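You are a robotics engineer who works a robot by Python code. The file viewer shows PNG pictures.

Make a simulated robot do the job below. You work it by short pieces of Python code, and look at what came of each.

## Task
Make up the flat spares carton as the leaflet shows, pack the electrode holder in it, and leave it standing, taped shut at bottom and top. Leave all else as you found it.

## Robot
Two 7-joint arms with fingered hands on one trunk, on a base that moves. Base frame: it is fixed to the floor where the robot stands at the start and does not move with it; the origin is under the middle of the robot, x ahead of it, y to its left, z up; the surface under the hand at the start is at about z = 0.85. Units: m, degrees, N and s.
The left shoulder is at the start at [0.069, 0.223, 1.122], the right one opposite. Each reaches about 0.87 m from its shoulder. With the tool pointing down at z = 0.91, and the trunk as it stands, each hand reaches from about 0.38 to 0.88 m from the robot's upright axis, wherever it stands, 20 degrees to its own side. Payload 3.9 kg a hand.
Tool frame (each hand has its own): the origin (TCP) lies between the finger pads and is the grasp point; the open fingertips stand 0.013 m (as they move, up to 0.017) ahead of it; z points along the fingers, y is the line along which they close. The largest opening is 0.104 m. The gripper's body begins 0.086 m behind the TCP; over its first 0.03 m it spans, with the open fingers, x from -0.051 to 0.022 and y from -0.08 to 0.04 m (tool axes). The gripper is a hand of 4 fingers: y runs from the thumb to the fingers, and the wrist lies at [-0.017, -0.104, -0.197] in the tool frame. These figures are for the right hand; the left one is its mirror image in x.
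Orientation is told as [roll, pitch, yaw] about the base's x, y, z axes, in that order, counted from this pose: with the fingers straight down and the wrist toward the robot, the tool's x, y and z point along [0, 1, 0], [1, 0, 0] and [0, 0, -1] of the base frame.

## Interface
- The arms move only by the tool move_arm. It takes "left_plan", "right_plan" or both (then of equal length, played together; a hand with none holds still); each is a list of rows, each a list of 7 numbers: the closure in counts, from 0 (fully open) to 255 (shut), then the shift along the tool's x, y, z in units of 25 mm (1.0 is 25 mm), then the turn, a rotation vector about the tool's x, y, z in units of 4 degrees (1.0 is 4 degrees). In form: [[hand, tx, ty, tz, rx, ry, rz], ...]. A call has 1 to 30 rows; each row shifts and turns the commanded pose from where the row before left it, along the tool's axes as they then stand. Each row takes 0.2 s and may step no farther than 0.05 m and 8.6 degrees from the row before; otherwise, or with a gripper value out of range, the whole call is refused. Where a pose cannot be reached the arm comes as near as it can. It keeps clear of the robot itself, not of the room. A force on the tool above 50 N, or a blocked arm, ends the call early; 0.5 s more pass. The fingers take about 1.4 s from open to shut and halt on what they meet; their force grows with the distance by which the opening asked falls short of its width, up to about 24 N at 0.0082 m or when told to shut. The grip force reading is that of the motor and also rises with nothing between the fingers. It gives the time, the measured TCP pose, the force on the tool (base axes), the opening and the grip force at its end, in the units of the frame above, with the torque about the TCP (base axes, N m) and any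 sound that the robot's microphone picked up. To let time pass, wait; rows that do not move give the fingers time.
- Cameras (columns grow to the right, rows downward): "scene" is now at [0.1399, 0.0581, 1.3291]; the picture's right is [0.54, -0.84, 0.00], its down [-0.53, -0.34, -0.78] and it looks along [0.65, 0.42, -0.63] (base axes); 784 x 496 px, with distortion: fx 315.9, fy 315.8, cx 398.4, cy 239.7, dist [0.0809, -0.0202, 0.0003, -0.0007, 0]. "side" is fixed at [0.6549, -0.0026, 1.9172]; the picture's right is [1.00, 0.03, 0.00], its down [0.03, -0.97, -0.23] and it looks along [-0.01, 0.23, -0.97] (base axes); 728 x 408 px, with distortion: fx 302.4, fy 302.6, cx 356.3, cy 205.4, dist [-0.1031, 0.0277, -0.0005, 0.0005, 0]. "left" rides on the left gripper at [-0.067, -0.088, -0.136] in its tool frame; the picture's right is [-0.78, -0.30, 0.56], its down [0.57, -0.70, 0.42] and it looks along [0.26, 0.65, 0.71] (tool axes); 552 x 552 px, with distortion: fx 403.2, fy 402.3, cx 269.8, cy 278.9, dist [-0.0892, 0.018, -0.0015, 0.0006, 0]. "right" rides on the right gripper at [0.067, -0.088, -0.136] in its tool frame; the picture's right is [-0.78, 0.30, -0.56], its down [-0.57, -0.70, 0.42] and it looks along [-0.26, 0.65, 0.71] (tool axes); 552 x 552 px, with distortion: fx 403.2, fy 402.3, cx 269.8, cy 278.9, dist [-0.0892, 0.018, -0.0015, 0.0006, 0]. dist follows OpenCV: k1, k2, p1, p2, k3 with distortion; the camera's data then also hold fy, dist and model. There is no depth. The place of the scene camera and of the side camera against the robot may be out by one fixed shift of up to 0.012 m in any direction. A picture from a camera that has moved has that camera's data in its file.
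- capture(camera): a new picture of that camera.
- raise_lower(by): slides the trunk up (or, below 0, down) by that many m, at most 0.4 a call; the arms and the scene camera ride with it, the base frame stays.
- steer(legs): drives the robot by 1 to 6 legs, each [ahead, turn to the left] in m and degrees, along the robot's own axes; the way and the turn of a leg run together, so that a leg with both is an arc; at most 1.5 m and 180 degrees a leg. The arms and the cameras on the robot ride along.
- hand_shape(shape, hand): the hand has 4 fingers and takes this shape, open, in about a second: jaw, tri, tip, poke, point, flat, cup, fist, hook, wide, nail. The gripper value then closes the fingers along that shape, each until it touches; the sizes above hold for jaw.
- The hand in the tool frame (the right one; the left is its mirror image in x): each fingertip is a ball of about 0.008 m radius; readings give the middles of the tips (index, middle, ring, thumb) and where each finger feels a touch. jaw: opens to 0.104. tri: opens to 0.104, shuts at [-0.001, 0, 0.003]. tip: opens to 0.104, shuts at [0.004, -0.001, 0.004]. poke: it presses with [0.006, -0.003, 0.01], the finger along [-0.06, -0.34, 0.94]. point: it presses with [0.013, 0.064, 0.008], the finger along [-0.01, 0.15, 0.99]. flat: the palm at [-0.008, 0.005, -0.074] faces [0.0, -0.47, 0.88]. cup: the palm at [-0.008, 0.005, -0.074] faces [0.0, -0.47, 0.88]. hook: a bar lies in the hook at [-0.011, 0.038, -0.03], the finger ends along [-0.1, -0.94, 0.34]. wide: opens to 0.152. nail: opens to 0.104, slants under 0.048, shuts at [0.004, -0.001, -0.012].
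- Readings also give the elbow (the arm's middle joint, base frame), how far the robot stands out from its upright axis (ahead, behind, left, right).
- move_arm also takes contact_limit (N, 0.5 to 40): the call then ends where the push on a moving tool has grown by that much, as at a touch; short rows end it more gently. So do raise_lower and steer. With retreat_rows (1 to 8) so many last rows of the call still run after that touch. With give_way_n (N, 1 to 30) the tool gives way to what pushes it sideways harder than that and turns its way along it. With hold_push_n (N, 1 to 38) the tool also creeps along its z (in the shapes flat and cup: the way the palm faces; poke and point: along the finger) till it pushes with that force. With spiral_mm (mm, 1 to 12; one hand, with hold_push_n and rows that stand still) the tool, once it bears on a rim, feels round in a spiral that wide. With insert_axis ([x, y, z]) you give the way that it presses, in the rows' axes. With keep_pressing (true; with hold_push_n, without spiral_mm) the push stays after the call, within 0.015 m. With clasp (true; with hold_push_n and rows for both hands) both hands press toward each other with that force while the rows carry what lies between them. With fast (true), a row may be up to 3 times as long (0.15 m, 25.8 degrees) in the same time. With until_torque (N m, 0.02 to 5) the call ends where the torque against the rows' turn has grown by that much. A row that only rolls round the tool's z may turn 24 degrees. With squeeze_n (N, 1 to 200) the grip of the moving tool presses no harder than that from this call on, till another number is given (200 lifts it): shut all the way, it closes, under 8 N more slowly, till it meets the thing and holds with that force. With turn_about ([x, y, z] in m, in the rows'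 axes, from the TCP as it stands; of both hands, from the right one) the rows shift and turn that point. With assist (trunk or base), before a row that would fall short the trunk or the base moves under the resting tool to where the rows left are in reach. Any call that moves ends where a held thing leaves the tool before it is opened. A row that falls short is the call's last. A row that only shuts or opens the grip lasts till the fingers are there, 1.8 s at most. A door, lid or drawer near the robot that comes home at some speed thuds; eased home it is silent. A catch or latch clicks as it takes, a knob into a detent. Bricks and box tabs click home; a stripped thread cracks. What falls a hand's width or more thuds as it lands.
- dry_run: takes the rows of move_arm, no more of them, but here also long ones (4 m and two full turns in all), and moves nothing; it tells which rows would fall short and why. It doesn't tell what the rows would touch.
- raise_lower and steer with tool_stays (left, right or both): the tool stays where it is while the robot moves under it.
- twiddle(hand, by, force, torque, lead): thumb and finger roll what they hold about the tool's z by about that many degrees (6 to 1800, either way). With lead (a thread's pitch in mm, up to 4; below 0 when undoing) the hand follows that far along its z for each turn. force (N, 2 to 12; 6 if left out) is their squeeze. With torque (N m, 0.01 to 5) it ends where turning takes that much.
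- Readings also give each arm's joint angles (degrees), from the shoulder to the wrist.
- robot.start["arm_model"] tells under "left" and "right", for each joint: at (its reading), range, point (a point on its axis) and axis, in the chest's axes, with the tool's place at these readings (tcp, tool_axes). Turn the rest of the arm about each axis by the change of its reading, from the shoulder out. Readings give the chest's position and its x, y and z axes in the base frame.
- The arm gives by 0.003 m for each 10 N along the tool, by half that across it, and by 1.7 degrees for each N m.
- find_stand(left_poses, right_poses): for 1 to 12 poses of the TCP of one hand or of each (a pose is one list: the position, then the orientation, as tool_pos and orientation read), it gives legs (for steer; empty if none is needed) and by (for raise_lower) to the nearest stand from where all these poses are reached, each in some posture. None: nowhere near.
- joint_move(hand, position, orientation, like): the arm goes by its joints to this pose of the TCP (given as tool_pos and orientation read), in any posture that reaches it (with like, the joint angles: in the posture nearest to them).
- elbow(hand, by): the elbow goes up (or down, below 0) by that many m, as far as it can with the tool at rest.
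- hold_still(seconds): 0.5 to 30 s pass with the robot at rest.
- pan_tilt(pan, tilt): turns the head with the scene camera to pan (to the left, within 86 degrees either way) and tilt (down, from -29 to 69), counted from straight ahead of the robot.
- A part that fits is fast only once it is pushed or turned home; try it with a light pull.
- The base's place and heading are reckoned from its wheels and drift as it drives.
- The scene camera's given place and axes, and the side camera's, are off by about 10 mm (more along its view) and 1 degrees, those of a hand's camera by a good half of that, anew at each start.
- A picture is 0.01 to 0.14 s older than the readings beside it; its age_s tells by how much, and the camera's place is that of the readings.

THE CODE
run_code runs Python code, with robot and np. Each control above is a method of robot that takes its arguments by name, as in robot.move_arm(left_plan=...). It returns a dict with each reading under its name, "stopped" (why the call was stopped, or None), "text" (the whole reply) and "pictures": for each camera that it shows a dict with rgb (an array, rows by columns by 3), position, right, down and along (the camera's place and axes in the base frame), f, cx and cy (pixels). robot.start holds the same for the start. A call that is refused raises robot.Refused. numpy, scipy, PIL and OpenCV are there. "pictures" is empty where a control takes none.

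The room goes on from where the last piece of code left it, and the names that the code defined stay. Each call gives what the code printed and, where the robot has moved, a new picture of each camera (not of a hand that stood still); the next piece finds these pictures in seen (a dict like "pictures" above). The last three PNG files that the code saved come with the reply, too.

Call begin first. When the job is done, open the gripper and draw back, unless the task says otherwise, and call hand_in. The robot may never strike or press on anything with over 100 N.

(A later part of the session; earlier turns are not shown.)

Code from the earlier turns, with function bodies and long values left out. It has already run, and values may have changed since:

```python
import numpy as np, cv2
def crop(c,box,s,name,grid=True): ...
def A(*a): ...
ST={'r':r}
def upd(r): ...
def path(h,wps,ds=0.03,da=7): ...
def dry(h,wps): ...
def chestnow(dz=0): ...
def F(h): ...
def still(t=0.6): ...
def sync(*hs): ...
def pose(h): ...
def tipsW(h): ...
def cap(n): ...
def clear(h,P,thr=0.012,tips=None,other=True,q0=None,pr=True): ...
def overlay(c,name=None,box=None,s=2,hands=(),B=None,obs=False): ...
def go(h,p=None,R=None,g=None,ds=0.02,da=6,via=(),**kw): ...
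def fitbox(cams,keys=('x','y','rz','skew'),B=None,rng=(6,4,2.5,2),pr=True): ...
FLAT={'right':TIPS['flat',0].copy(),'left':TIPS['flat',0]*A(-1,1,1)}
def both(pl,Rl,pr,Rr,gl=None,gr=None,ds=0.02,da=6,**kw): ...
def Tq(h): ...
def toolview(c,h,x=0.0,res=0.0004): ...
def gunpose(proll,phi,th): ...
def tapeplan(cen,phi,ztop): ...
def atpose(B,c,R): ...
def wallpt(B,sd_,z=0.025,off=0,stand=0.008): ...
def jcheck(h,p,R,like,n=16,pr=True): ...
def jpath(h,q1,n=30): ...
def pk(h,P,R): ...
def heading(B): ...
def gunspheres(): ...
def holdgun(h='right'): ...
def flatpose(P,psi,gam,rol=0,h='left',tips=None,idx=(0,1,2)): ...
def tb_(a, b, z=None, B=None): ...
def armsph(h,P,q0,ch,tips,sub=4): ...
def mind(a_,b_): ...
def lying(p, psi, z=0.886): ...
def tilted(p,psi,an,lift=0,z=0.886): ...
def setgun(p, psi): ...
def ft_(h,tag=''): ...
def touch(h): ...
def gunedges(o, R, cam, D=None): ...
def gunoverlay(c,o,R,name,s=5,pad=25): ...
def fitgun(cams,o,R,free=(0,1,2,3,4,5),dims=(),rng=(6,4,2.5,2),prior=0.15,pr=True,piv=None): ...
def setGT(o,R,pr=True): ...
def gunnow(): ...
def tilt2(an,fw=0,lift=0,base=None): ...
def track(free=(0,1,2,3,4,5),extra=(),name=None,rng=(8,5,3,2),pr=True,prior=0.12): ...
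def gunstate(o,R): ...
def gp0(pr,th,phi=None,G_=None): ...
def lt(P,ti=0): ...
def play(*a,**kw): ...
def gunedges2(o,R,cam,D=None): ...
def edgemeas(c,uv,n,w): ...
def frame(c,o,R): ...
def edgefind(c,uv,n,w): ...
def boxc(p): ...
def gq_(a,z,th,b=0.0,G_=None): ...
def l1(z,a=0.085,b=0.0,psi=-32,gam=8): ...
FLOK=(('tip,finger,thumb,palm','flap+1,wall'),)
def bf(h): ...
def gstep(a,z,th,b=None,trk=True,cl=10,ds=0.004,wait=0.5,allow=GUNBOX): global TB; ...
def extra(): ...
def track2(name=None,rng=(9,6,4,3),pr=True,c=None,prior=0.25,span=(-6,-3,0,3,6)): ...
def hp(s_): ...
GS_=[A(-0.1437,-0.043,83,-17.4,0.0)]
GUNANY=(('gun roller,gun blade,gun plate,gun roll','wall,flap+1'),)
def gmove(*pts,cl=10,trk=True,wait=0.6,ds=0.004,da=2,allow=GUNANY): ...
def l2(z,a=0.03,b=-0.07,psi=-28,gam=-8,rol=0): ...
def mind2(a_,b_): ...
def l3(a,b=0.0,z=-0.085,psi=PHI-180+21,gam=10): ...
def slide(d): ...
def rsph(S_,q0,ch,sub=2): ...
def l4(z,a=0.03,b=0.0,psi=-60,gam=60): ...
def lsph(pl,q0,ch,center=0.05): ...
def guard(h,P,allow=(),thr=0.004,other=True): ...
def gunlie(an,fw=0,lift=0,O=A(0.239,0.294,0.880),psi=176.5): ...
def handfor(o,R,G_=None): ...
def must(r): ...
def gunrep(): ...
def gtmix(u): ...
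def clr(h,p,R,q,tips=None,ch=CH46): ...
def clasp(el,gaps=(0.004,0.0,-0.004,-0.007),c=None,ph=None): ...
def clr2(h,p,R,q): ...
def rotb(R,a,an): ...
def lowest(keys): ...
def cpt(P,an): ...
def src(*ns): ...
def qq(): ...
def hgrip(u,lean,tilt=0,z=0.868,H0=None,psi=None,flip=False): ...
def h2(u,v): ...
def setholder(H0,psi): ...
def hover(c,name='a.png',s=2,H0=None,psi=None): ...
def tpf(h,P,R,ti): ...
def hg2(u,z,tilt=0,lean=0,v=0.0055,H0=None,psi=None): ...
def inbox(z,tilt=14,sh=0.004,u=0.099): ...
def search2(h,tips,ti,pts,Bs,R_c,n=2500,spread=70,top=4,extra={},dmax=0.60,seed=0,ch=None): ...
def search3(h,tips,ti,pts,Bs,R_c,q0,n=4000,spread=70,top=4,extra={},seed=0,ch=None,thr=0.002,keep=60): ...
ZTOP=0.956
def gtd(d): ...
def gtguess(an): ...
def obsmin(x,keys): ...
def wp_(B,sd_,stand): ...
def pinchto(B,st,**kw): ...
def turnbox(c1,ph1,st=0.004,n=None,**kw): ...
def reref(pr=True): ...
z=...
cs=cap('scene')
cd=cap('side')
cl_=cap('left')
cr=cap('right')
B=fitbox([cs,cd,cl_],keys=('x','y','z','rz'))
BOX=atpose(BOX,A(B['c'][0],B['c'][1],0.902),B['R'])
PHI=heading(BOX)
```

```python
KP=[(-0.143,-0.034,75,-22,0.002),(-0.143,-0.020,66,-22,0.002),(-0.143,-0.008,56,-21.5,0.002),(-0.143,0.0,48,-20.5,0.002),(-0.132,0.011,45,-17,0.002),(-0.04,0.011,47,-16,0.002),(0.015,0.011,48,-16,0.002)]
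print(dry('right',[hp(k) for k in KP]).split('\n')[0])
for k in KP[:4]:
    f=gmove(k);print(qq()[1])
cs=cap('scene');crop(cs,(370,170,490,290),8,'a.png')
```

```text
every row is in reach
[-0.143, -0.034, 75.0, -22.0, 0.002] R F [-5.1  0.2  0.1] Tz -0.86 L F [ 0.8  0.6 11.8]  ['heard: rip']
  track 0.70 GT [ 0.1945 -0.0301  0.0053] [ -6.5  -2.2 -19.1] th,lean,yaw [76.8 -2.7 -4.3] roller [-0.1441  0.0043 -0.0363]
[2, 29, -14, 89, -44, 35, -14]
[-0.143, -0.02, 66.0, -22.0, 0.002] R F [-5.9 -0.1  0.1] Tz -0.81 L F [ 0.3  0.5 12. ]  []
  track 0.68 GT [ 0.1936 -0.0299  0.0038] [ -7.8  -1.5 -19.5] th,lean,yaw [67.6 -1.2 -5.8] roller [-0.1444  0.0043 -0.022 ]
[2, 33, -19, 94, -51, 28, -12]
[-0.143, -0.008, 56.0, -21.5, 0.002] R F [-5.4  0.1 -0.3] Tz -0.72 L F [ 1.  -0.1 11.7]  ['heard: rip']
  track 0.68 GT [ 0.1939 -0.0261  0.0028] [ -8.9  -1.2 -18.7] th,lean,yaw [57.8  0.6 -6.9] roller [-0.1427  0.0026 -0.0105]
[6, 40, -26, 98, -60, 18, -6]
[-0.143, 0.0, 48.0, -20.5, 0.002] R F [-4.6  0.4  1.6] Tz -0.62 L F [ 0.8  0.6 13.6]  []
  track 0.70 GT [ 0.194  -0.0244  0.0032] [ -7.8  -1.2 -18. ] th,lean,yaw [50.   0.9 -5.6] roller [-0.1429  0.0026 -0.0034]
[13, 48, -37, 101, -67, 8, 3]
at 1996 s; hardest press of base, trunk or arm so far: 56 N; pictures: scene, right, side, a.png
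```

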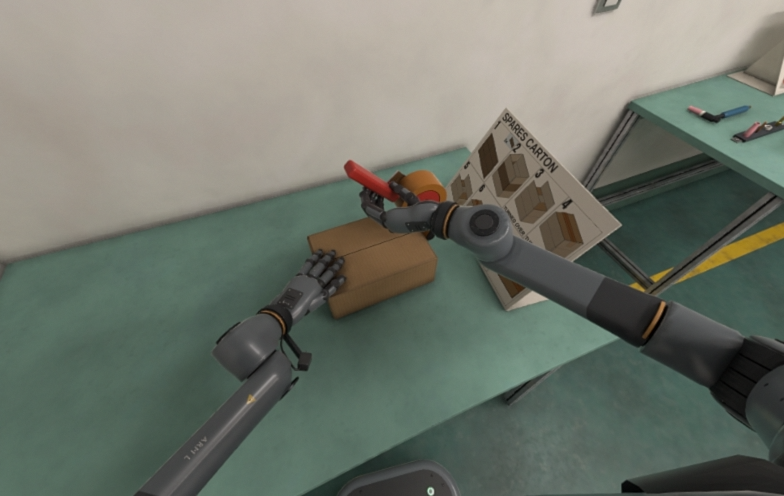

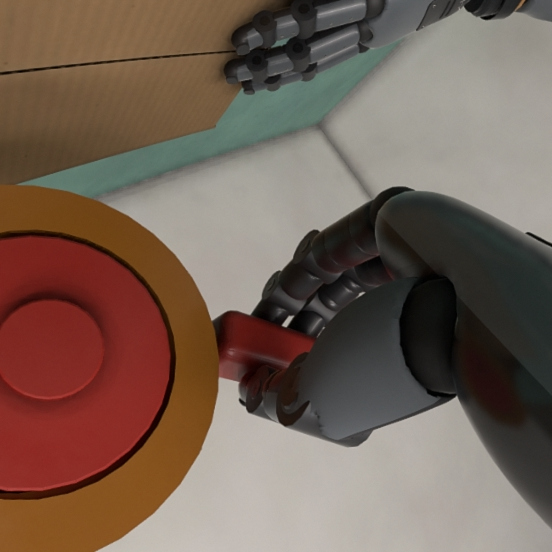

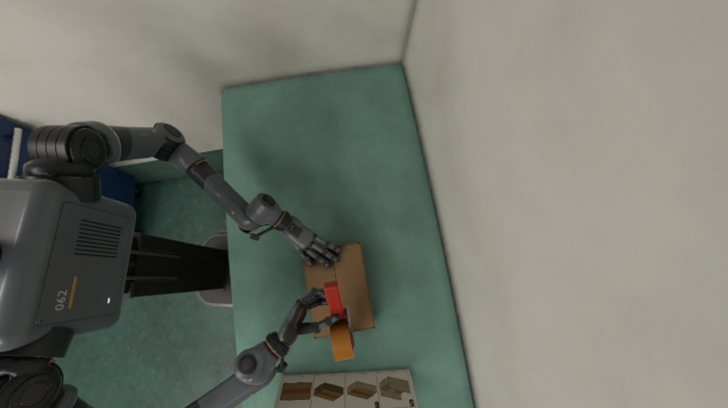

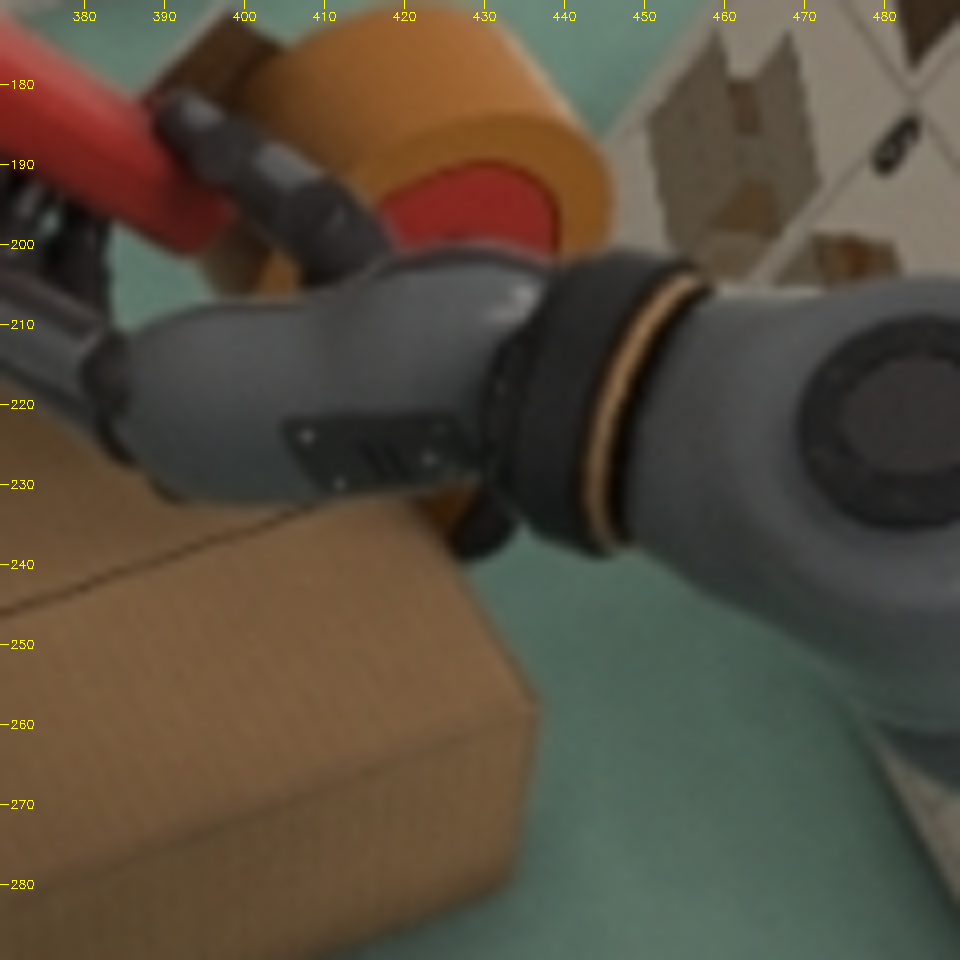

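```python
gmove((-0.1415,0.006,46,-21),ds=0.003,trk=False)
gmove((-0.1375,0.011,45,-20),ds=0.003,trk=False)
gmove((-0.131,0.013,45,-17),ds=0.003)
gmove((-0.121,0.013,45,-15),ds=0.003)
gmove((-0.100,0.013,45,-14.5),ds=0.003);print(qq())
cd=cap('side');crop(cd,(290,260,400,390),7,'b.png')
```

```text
[-0.1415, 0.006, 46.0, -21.0, 0.002] R F [-3.2  0.1  3.8] Tz -0.58 L F [ 1.2 -0.1 11.5]  ['heard: rip']
[-0.1375, 0.011, 45.0, -20.0, 0.002] R F [-2.5  0.1  2.8] Tz -0.52 L F [ 0.1 -0.3 10.3]  []
[-0.131, 0.013, 45.0, -17.0, 0.002] R F [-1.2 -0.3  4.6] Tz -0.37 L F [ 1.  -0.8 11.5]  []
  track 0.63 GT [ 0.1972 -0.0144 -0.0001] [ -2.8   1.1 -15.8] th,lean,yaw [45.9  0.6 -0.3] roller [-0.1295 -0.0007  0.0097]
[-0.121, 0.013, 45.0, -15.0, 0.002] R F [0.9 0.3 6.1] Tz -0.21 L F [ 0.1  0.1 11.2]  []
  track 0.76 GT [ 0.1961 -0.0082  0.0009] [ -1.2   1.5 -14.4] th,lean,yaw [45.4 -0.1  1.5] roller [-0.1208 -0.0012  0.0107]
[-0.1, 0.013, 45.0, -14.5, 0.002] R F [-0.2 -0.4  4. ] Tz -0.25 L F [ 0.7 -0.5 11.3]  ['heard: rip']
  track 0.76 GT [ 0.196  -0.0069 -0.0001] [ -1.5   2.  -14.2] th,lean,yaw [45.1  0.4  1.5] roller [-0.0994 -0.0025  0.011 ]
[[-1, 31, -43, 98, -6, -20, 30], [48, 62, -80, 108, -51, -19, 5]]
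at 2006 s; hardest press of base, trunk or arm so far: 56 N; pictures: scene, right, left, side, b.png
```

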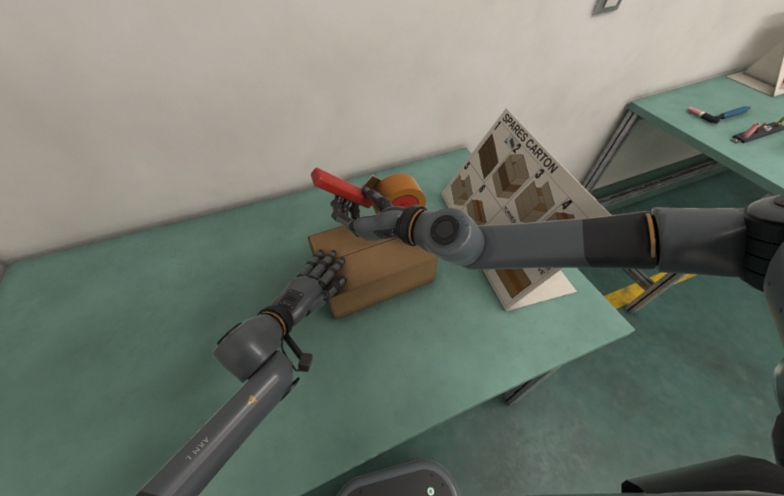

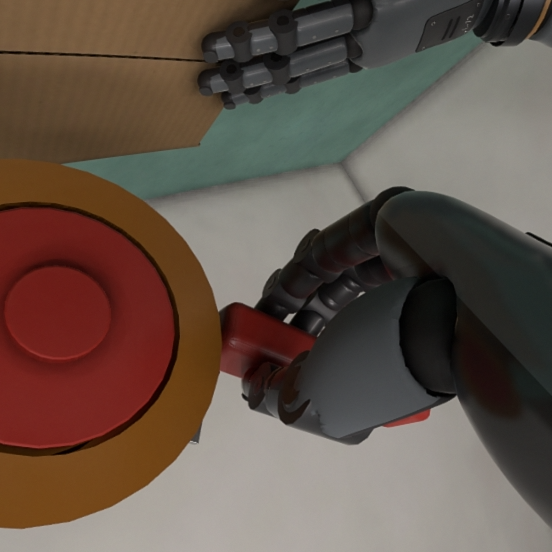

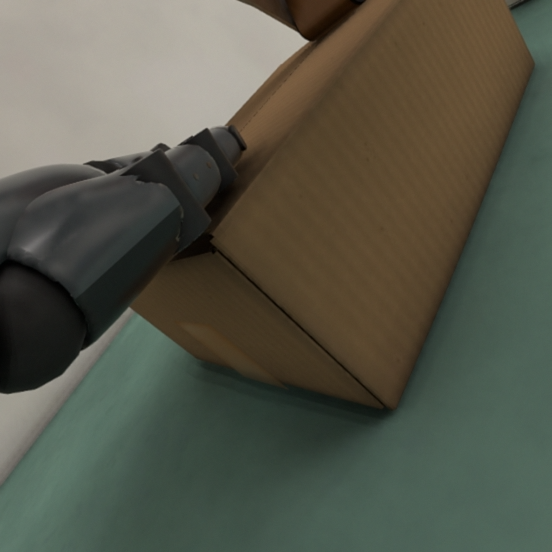

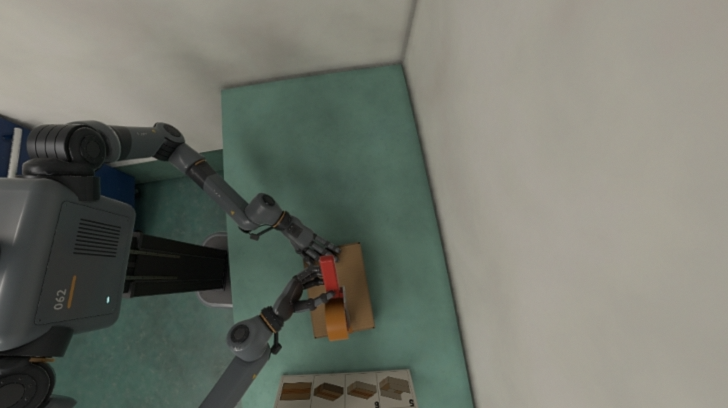

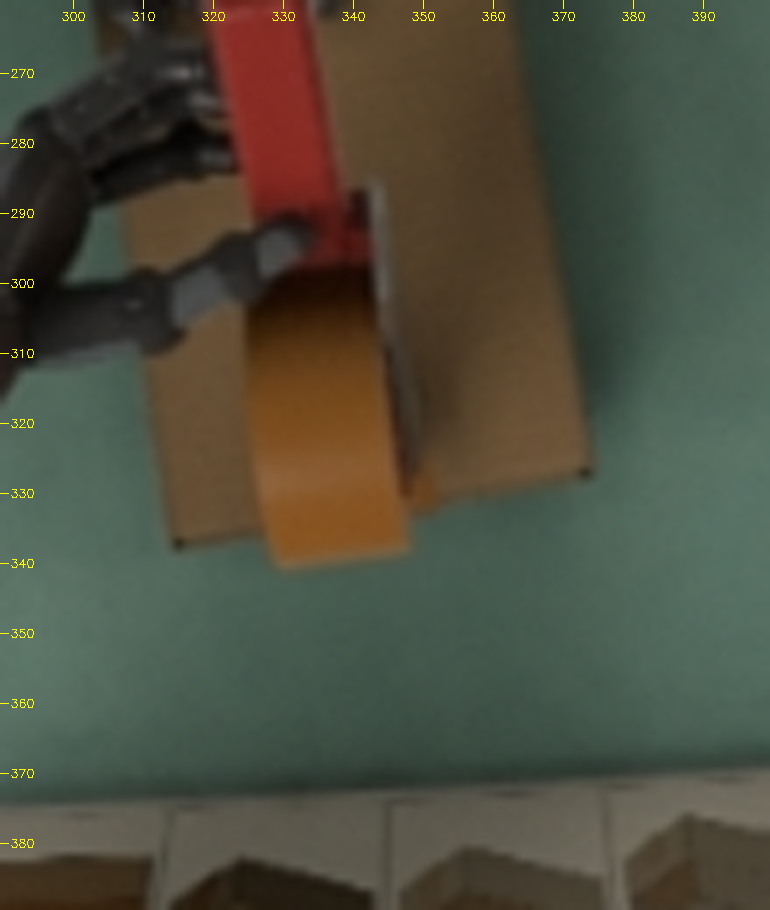

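```python
f=gmove((-0.098,0.012,46,-17.5,0.0035),trk=False)
if f[2]<5: f=gmove((-0.097,0.012,46,-19.5),trk=False)
for a_,th in ((-0.06,46.5),(-0.02,47),(0.02,48)):
    f=gmove((a_,0.012,th,GS_[0][3]),ds=0.005);print(qq()[1])
    if f[2]<4.8: f=gmove((a_,0.012,th,GS_[0][3]-1.5),trk=False)
cd=cap('side');crop(cd,(290,240,400,370),7,'b.png');cs=cap('scene');crop(cs,(280,150,460,330),5,'a.png')
```

```text
[-0.098, 0.012, 46.0, -17.5, 0.0035] R F [-0.1  0.1  6.2] Tz -0.37 L F [ 0.1  0.2 11.4]  []
[-0.06, 0.012, 46.5, -17.5, 0.0035] R F [-0.4  0.1  6.1] Tz -0.45 L F [ 0.2  0.2 11.3]  ['heard: rip']
  track 0.62 GT [ 0.1949 -0.0158 -0.0011] [ -2.5   0.7 -16.3] th,lean,yaw [47.2 -0.2 -0.4] roller [-0.0593 -0.      0.0112]
[47, 57, -79, 106, -50, -21, 5]
[-0.02, 0.012, 47.0, -17.5, 0.0035] R F [-0.5  0.1  6.3] Tz -0.43 L F [ 0.5 -0.  11.2]  ['heard: rip']
  track 0.62 GT [ 0.1948 -0.0154  0.0016] [ -1.9   0.2 -16. ] th,lean,yaw [47.6 -0.9 -0.1] roller [-0.0193  0.0026  0.0104]
[52, 51, -85, 106, -44, -28, 1]
[0.02, 0.012, 48.0, -17.5, 0.0035] R F [-0.2 -0.5  6.6] Tz -0.41 L F [ 0.2  0.6 11.2]  ['heard: rip']
  track 0.62 GT [ 0.1961 -0.0142  0.    ] [ -1.2   1.2 -16. ] th,lean,yaw [48.7 -0.5  1.2] roller [0.0216 0.0007 0.0095]
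[54, 46, -86, 106, -40, -32, -3]
at 2015 s; hardest press of base, trunk or arm so far: 56 N; pictures: scene, right, side, b.png, a.png
```

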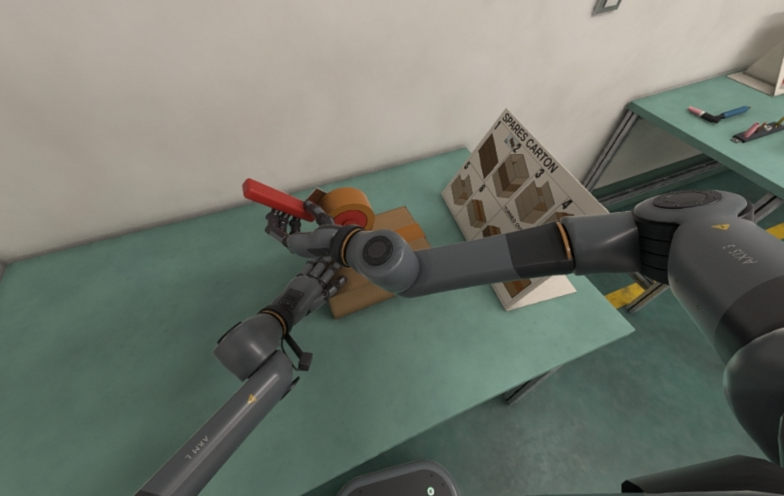

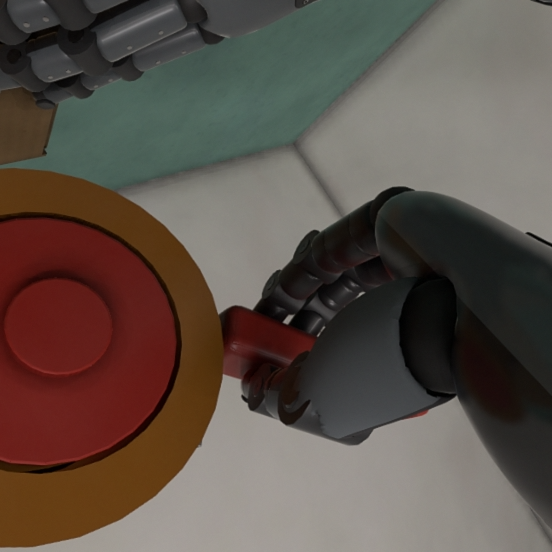

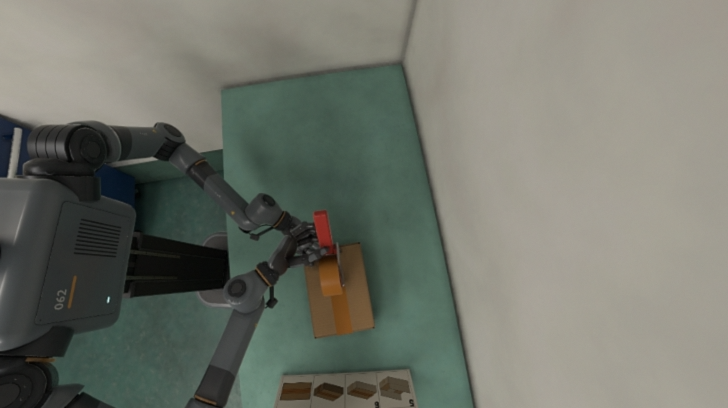

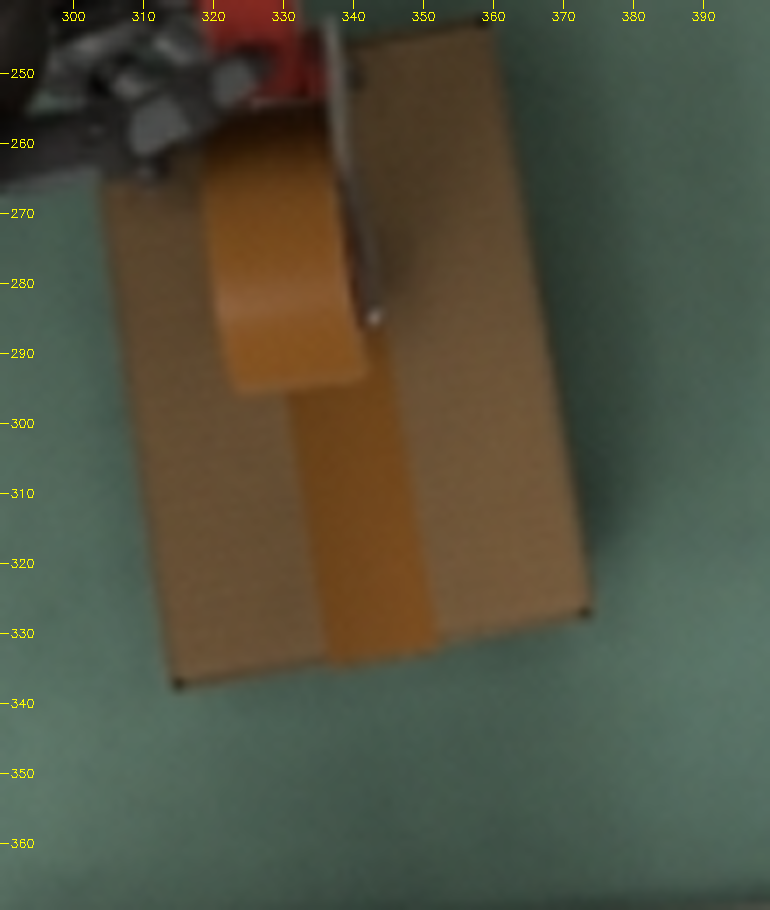

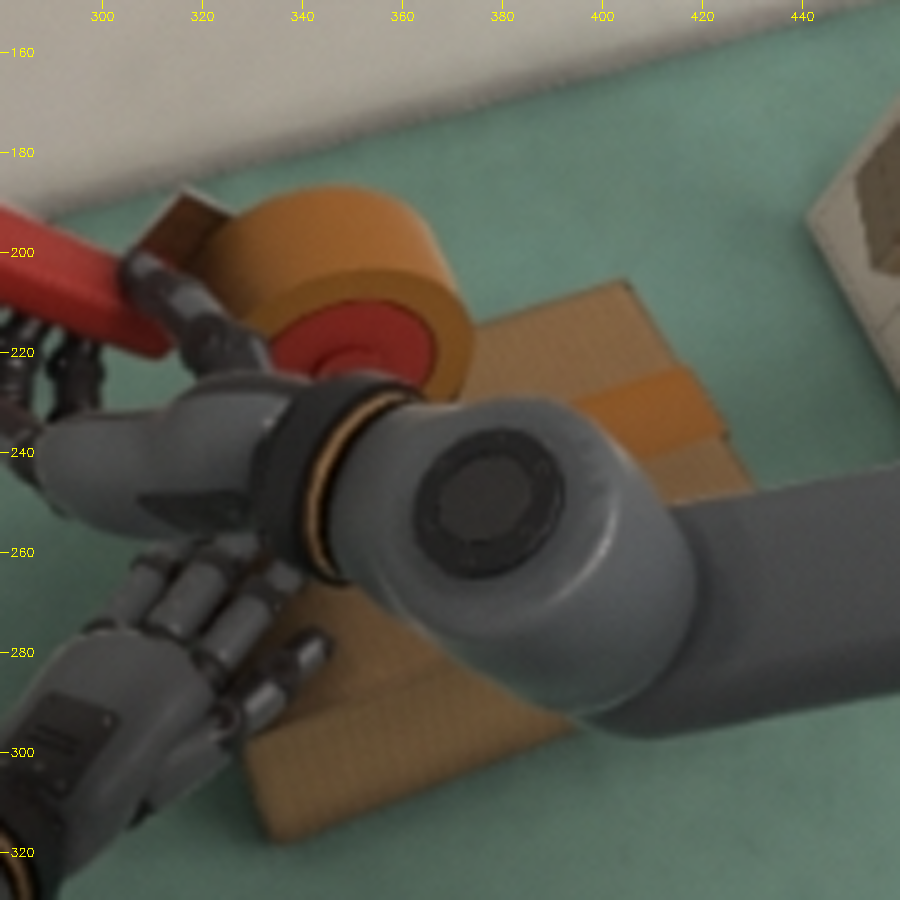

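```python
f=gmove((0.032,0.012,48,-17.5),ds=0.004,trk=False)
LOK=FLOK+(('tip,finger,thumb','other'),)
W=[l1(0.004),l1(0.012,a=0.11,b=-0.025),l1(0.03,a=0.17,b=-0.08)]
print(dry('left',W).split('\n')[0]);clear('left',path('left',W,0.01,6),thr=0.03)
must(go('left',*W[0],allow=LOK,cl=None,ds=0.004));still(0.6);print(np.round(bf('left'),1),np.round(bf('right')+A(0,0,4.2),1),touch('left'),extra())
must(go('left',*W[2],via=W[1:2],allow=LOK,cl=5,ds=0.008));still(0.6);print(np.round(bf('left'),1),np.round(bf('right')+A(0,0,4.2),1),extra())
```

```text
[0.032, 0.012, 48.0, -17.5, 0.0035] R F [-0.7  0.   6.1] Tz -0.49 L F [ 0.3  0.4 11.6]  ['heard: rip']
every row is in reach
clear left n 15 margin 25 err 0.000 q [-18.  49. -38. 119.  -9. -19.  36.] {('palm', 'wall a+'): (0.016, 0), ('finger', 'wall a+'): (0.012, 0), ('tip', 'wall a+'): (0.007, 0), ('thumb', 'wall a+'): (0.002, 0), ('palm', 'flap+1 a+'): (0.016, 0), ('finger', 'flap+1 a+'): (0.003, 0), ('tip', 'flap+1 a+'): (-0.003, 0), ('thumb', 'flap+1 a+'): (0.0, 0), ('palm', 'wall b+'): (0.021, 0), ('finger', 'wall b+'): (0.03, 0), ('thumb', 'wall b+'): (0.003, 0), ('tip', 'wall b+'): (0.019, 4), ('palm', 'flap+1 b+'): (0.019, 0), ('finger', 'flap+1 b+'): (0.001, 0), ('tip', 'flap+1 b+'): (-0.005, 0), ('thumb', 'flap+1 b+'): (0.0, 0), ('finger', 'flap+1 b-'): (0.001, 0), ('tip', 'flap+1 b-'): (-0.006, 0), ('tip', 'other arm'): (0.022, 0)}
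[-0.2  0.   0.2] [-0.1 -0.4  6.9] [] []
[0.3 0.2 0.1] [-0.   0.1  7.3] []
at 2025 s; hardest press of base, trunk or arm so far: 56 N; pictures: scene, right, left, side
```

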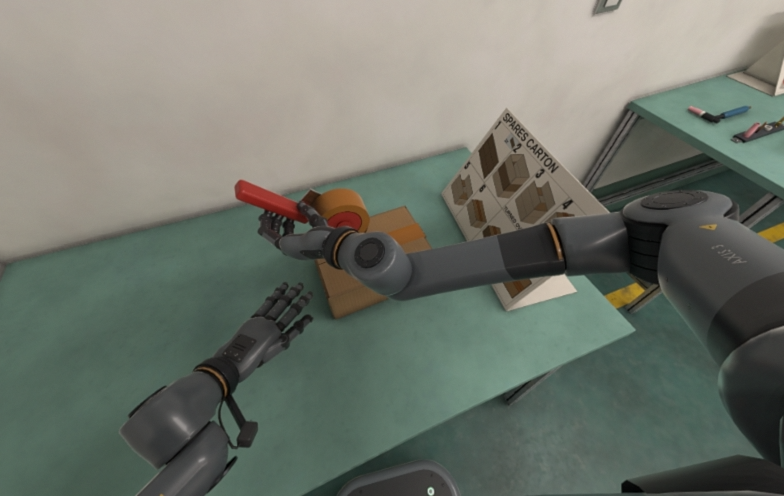

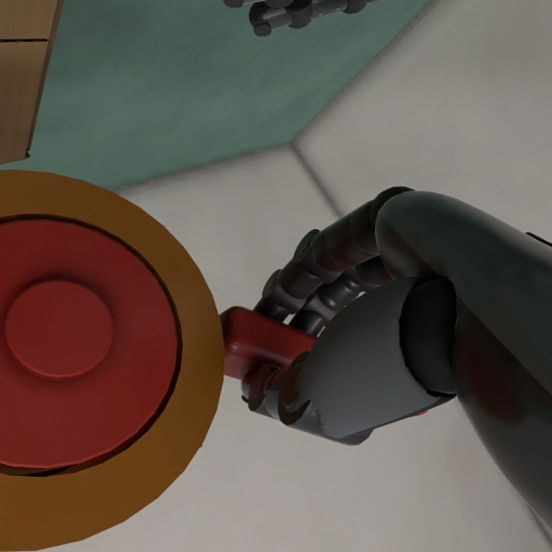

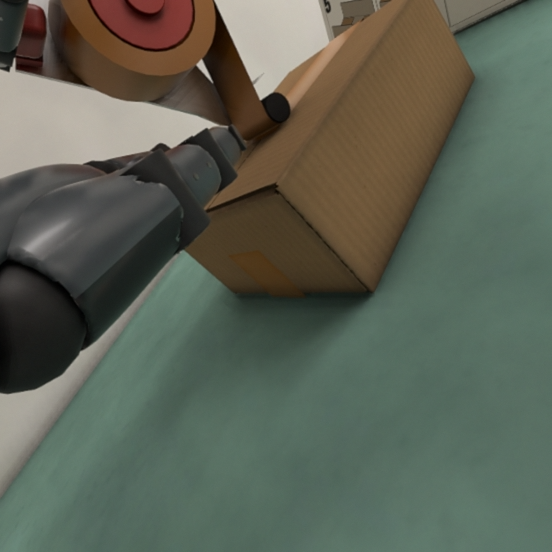

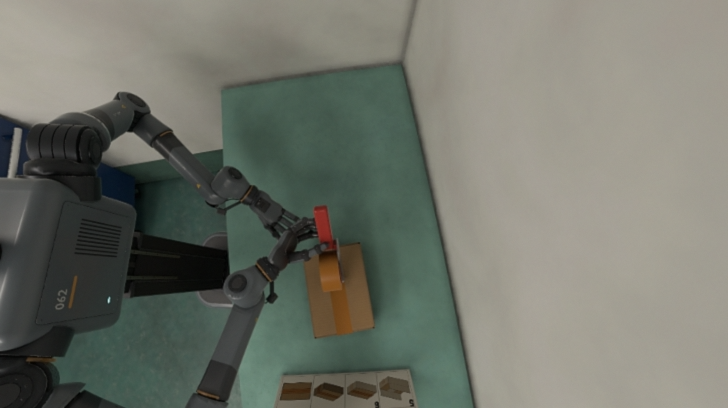

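```python
def l3(a,b=0.0,z=-0.065,psi=None,gam=12):
    psi=PHI-180+21 if psi is None else psi
    p,R_=flatpose(A(0,0,0),psi,gam,idx=(0,1));return tb_(a,b,ZTOP+z)-R_@FLAT['left'][:2].mean(0),R_
W=[l3(0.20,-0.07,-0.03,psi=-48,gam=10),l3(0.175,0.0,-0.06)]
print(dry('left',W).split('\n')[0]);clear('left',path('left',W,0.02,6),thr=0.03)
must(go('left',*W[1],via=W[:1],cl=5));print(qq())
for a_,th in ((0.065,46.5),(0.095,44),(0.122,40)):
    f=gmove((a_,0.012,th,GS_[0][3]),ds=0.004);print(qq()[1])
    if f[2]<5: f=gmove((a_,0.012,th,GS_[0][3]-1.5),trk=False)
```

```text
every row is in reach
clear left n 10 margin 27 err 0.000 q [ 34.  58. -86.  77.  12.  20.  41.] {}
[[34, 58, -86, 77, 13, 20, 41], [54, 44, -87, 105, -39, -33, -4]]
[0.065, 0.012, 46.5, -17.5, 0.0035] R F [-1.  -0.   6.6] Tz -0.45 L F [ 0.2  0.1 -0.5]  ['heard: rip']
  track 0.63 GT [ 0.1938 -0.0169  0.0005] [ -2.3   1.  -16.5] th,lean,yaw [46.8  0.2  0.2] roller [0.0651 0.0016 0.0113]
[58, 37, -90, 103, -34, -38, -7]
[0.095, 0.012, 44.0, -17.5, 0.0035] R F [-0.1 -0.1  6.6] Tz -0.52 L F [ 0.4 -0.2 -0.3]  ['heard: rip, rip']
  track 0.61 GT [ 0.1962 -0.0156  0.0002] [ -1.6   0.9 -16.2] th,lean,yaw [44.5 -0.6  0.8] roller [0.0959 0.0023 0.0105]
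[60, 30, -92, 99, -29, -42, -12]
[0.122, 0.012, 40.0, -17.5, 0.0035] R F [-0.1  0.1  6.4] Tz -0.52 L F [ 0.1  0.4 -0.1]  ['heard: rip']
  track 0.67 GT [ 0.1944 -0.0158 -0.0003] [ -2.9   0.8 -16.1] th,lean,yaw [40.6  0.4 -0.5] roller [0.1226 0.0025 0.01  ]
[63, 23, -94, 95, -24, -46, -16]
at 2042 s; hardest press of base, trunk or arm so far: 56 N; pictures: scene, right, left, side
```

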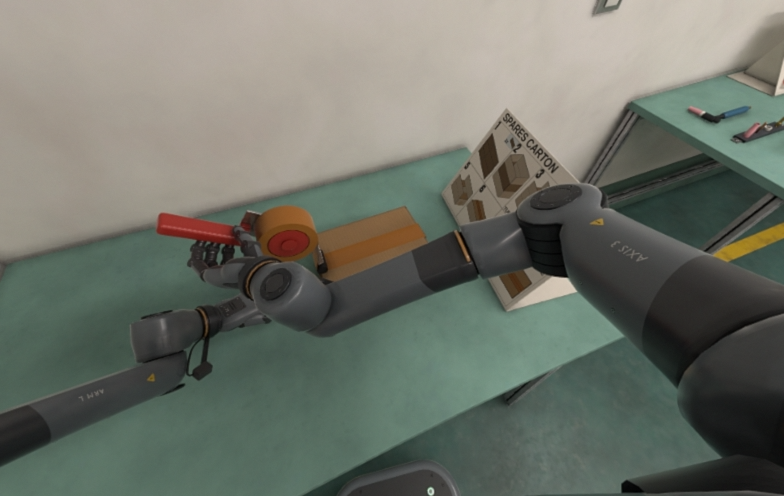

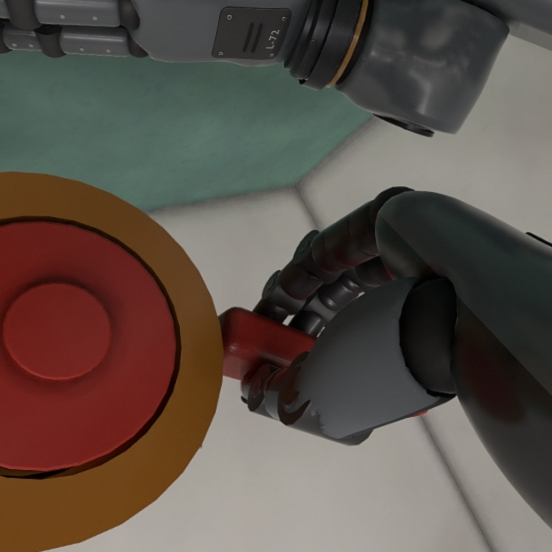

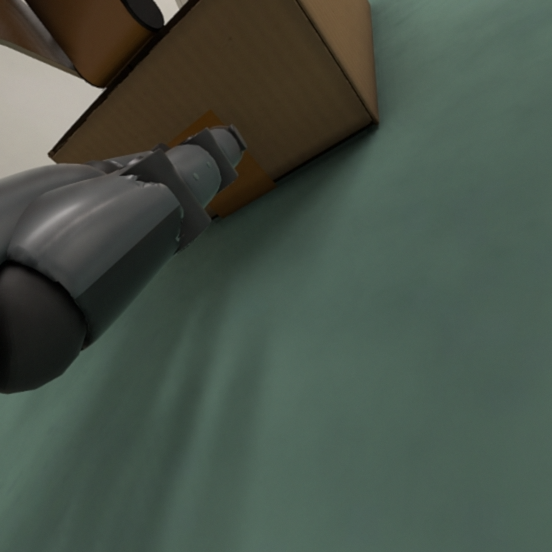

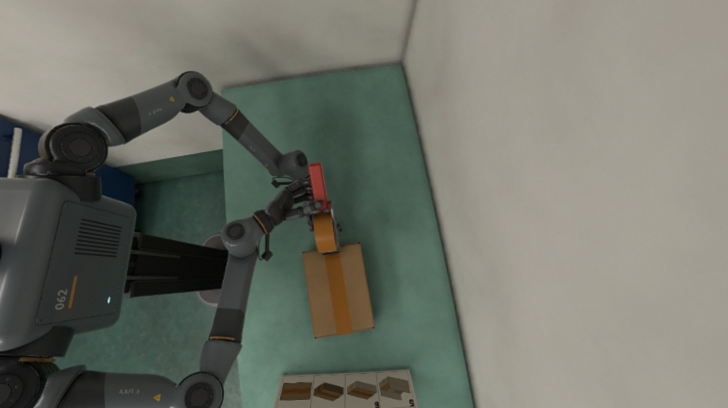

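```python
gmove((0.122,0.012,40,-6),trk=True)
gmove((0.121,0.012,40,1),trk=True);reref()
gmove((0.121,0.024,42,6,0.002),trk=True);reref()
f=gmove((0.122,0.023,45,GS_[0][3]+1.5,0.002),trk=True);reref()
must(go('left',*l3(0.150),allow=FLOK,cl=3,ds=0.006))
must(go('left',*l3(0.1425),allow=FLOK,cl=3,ds=0.003));still(0.5);print(np.round(bf('left'),1),touch('left'),np.round([boxc(x) for x in tipsW('left')],4).tolist())
```

```text
[0.122, 0.012, 40.0, -6.0, 0.0035] R F [-0.6 -0.   2.8] Tz -0.11 L F [-0.1  0.3 -0.5]  []
  track 0.81 GT [0.1956 0.0176 0.0007] [-1.8  1.9 -6.6] th,lean,yaw [39.1  0.5  1.1] roller [0.1196 0.0017 0.0129]
[0.121, 0.012, 40.0, 1.0, 0.0035] R F [0.1 0.5 1.7] Tz 0.06 L F [-0.1 -0.2 -0.2]  []
  track 0.97 GT [ 0.1956  0.0398 -0.002 ] [-0.4  2.2 -0.6] th,lean,yaw [38.7 -0.6  2.4] roller [0.1171 0.0009 0.0115]
reref [ 0.1171  0.0122 38.5017 -0.58   -0.0024]
[0.121, 0.024, 42.0, 6.0, 0.002] R F [0.1 0.2 0. ] Tz 0.28 L F [ 0.1 -0.3  0.4]  []
  track 0.81 GT [0.1886 0.0726 0.0009] [-3.1  0.4  8.7] th,lean,yaw [44.9  0.8 -3.1] roller [0.1281 0.0057 0.0164]
reref [ 0.1291  0.0168 44.6855  8.7029  0.0049]
[0.122, 0.023, 45.0, 10.2029, 0.002] R F [-0.   0.2  0. ] Tz 0.28 L F [-0.2 -0.   0. ]  []
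  track 0.86 GT [0.1903 0.0708 0.0021] [-0.4  1.1  8. ] th,lean,yaw [42.8 -1.6  2. ] roller [0.1139 0.0036 0.0261]
reref [ 0.1153  0.0267 42.87    8.0326  0.0028]
STOP: stopped in row 3 (left hand): the force on the tool changed by as much as was asked; the commanded pose now lies on the row's line, as far along as the tool got []
Traceback (most recent call last):
  File "code282", line 7, in <module>
    must(go('left',*l3(0.1425),allow=FLOK,cl=3,ds=0.003));still(0.5);print(np.round(bf('left'),1),touch('left'),np.round([boxc(x) for x in tipsW('left')],4).tolist())
    ~~~~^^^^^^^^^^^^^^^^^^^^^^^^^^^^^^^^^^^^^^^^^^^^^^^^^
  File "code179", line 3, in must
    if r['stopped']: raise Unsafe('stopped: '+r['stopped'])
                     ^^^^^^^^^^^^^^^^^^^^^^^^^^^^^^^^^^^^^^
Unsafe: stopped: stopped in row 3 (left hand): the force on the tool changed by as much as was asked; the commanded pose now lies on the row's line, as far along as the tool got
at 2055 s; hardest press of base, trunk or arm so far: 56 N; pictures: scene, right, left, side
```

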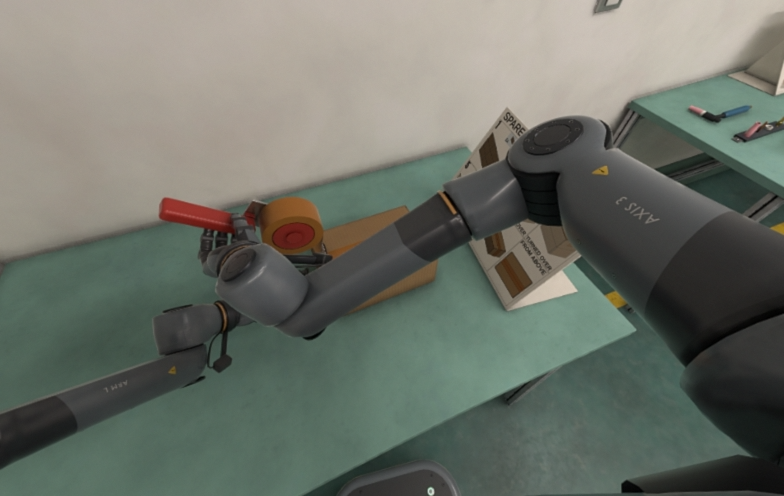

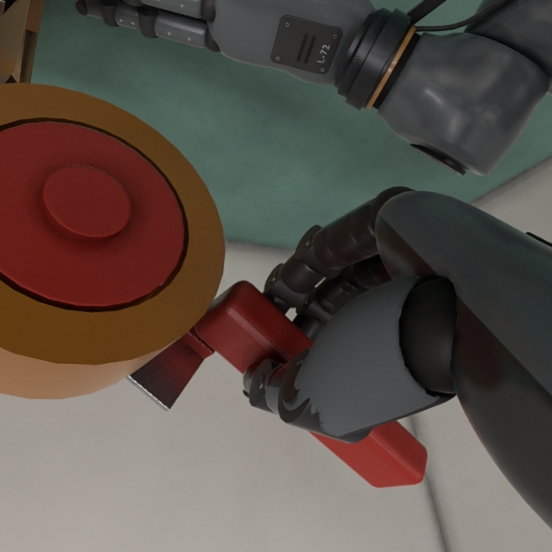

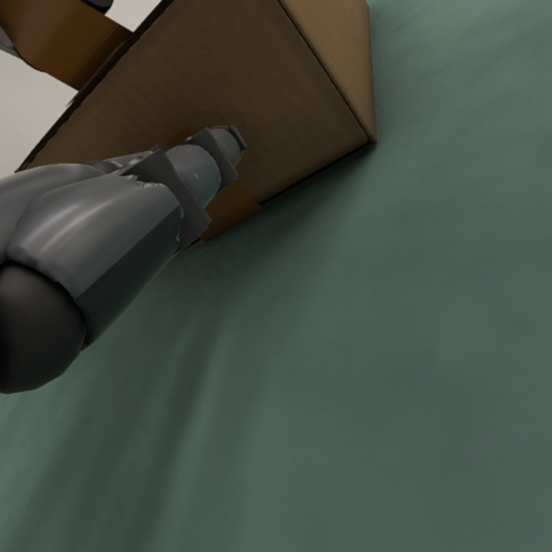

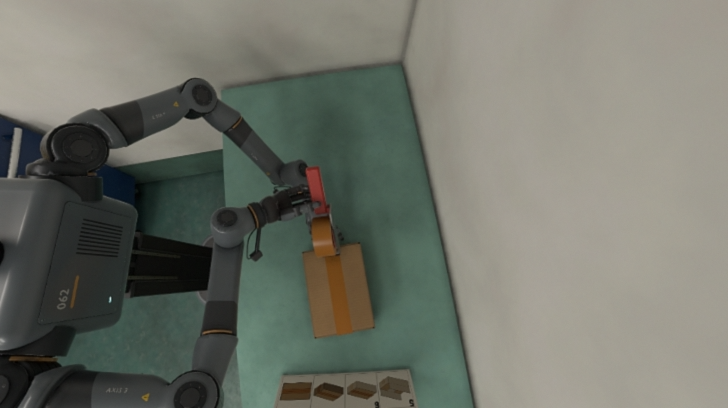

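```python
still(0.5);sync('left');print(np.round(bf('left'),1),touch('left'))
def slide(d):
    t_=BOX['R'][:,0]
    r=both(pose('left')[0]-t_*d,None,pose('right')[0]-t_*d,None,allow=FLOK+GUNANY,cl=8,ds=0.004);still(0.5)
    print(np.round(bf('left'),1),np.round(bf('right')+A(0,0,4.2),1),touch('left'),extra(),r['stopped']);must(r)
    B=atpose(BOX,BOX['c']-t_*d,BOX['R']);return fitbox([cap('scene'),cap('side')],keys=('x','y','rz'),B=B,rng=(6,4,2.5,2))
for d in (0.02,0.03,0.033):
    BOX=slide(d);print(heading(BOX),np.round([boxc(x) for x in tipsW('left')[:2]],4).tolist())
    if abs(heading(BOX)-PHI)>4: break
PHI=heading(BOX);track2();reref()
```

```text
[ 1.5 -0.3 -0.3] ['left_touch: [-, [0.0072, 0.1136, -0.0182], -, -]']
[ 2.4 -0.3 -0.4] [-0.1 -0.1  0. ] ['left_touch: [[-0.022, 0.1044, -0.0232], [0.0074, 0.1142, -0.0178], -, -]'] [] None
box c [ 0.5845 -0.1752  0.902 ] skew 0.0 a [-0.003  1.     0.   ] c [0. 0. 1.] n [27, 128] med 0.45 {}
100.49346368185974 [[0.1431, -0.0146, -0.0653], [0.1443, 0.016, -0.0662]]
[2.4 0.1 0.6] [ 0.1 -0.1  0.1] ['left_touch: [-, [0.0067, 0.1152, -0.018], -, -]'] [] None
box c [ 0.5835 -0.2045  0.902 ] skew 0.0 a [0.008 1.    0.   ] c [0. 0. 1.] n [25, 132] med 0.49 {}
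99.84623840442198 [[0.1444, -0.0144, -0.0634], [0.1441, 0.0161, -0.0661]]
[ 2.1 -0.1 -0.4] [-0.2  0.1 -0.1] ['left_touch: [[-0.0219, 0.1031, -0.0231], -, -, -]'] [] None
box c [ 0.5827 -0.2376  0.902 ] skew 0.0 a [0.004 1.    0.   ] c [0. 0. 1.] n [19, 128] med 0.48 {}
100.08462918402432 [[0.1453, -0.0144, -0.065], [0.1461, 0.0142, -0.069]]
  track 0.83 GT [0.1878 0.0777 0.0007] [-0.8  1.1 10.2] th,lean,yaw [44.9 -1.4  0.4] roller [0.1192 0.002  0.023 ]
reref [ 0.1205  0.0224 44.9913 10.1571  0.0011]
at 2063 s; hardest press of base, trunk or arm so far: 56 N; pictures: scene, right, left, side
```

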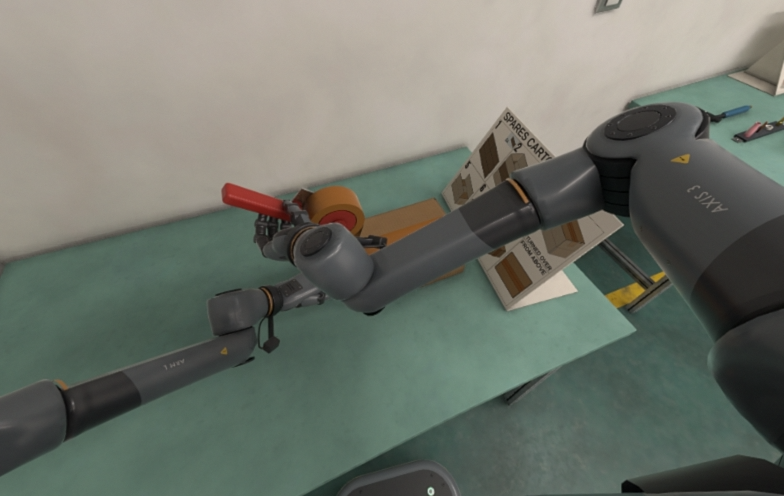

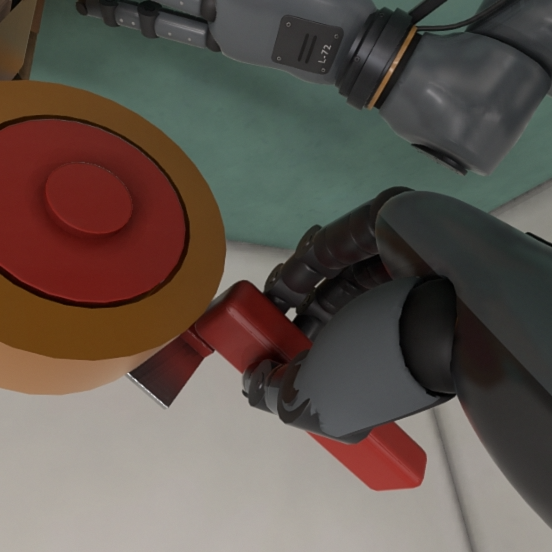

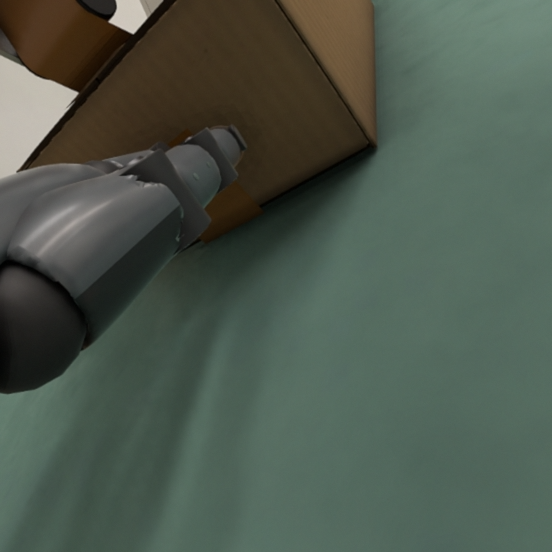

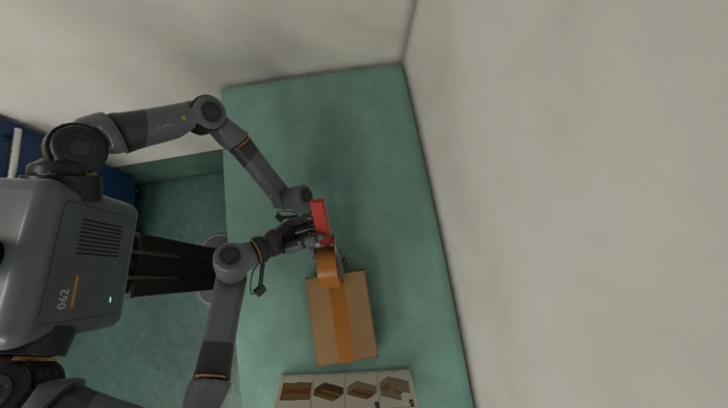

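```python
W=[l3(0.16,0.0,-0.065),l3(0.30,0.0,-0.045),flatpose(tb_(0.47,0.06,ZTOP+0.04),-40,18)]
print(dry('left',W).split('\n')[0]);w=clear('left',path('left',W,0.02,6),thr=0.03)
must(go('left',*W[-1],via=W[:-1],cl=None,allow=FLOK));still(0.5)
r=must(upd(robot.raise_lower(by=float(1.30-chestnow()[0][2]),tool_stays='both')));still(0.5);sync();print(chestnow()[0])
track2();reref()
print(dry('right',[hp(x) for x in ((0.128,0.026,25,11,0.002),(0.130,0.026,8,12.5,0.002),(0.146,0,4,16,0.002),(0.146,-0.055,4,17,0.002),(0.147,-0.051,49,20,0.002))]).split('\n')[0])
gmove((0.126,0.027,25,11.5,0.002),ds=0.01,da=3);reref();gmove((0.128,0.027,8,GS_[0][3]+0.5,0.002),ds=0.01,da=3);reref();print(qq())
```

```text
every row is in reach
clear left n 19 margin 54 err 0.000 q [ 31.  88. -79.  90.   7.  22.  62.] {('tip', 'table'): (0.03, 0), ('finger', 'wall a+'): (0.03, 0), ('tip', 'wall a+'): (0.019, 0)}
[-0.0002 -0.0004  1.3016]
  track 0.79 GT [ 0.1882  0.0794 -0.0017] [-0.6  1.8 11.1] th,lean,yaw [45.8 -1.   1. ] roller [0.1214 0.0001 0.0218]
reref [ 0.1206  0.022  45.8186 11.0852 -0.0006]
every row is in reach
[0.126, 0.027, 25.0, 11.5, 0.002] R F [-0.1  0.4 -0.3] Tz 0.34 L F [-0.  -0.4 -0.1]  []
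  track 0.82 GT [ 0.1864  0.0812 -0.0027] [-0.4  2.3 11.5] th,lean,yaw [25.1  0.   0.5] roller [0.1275 0.0006 0.0259]
reref [ 0.1273  0.0269 24.9588 11.4501  0.001 ]
[0.128, 0.027, 8.0, 11.9501, 0.002] R F [0.2 0.2 0.1] Tz 0.32 L F [ 0.3  0.1 -0.1]  []
  track 0.86 GT [ 0.1855  0.0847 -0.0023] [-0.4  2.3 12.4] th,lean,yaw [ 8.8 -0.1  0.1] roller [0.1281 0.0024 0.0233]
reref [ 0.1281  0.0251  8.4177 12.3676  0.0024]
[[47, 99, -92, 100, 5, 23, 69], [93, 9, -108, 95, 30, -73, -62]]
at 2078 s; hardest press of base, trunk or arm so far: 56 N; pictures: scene, right, left, side
```

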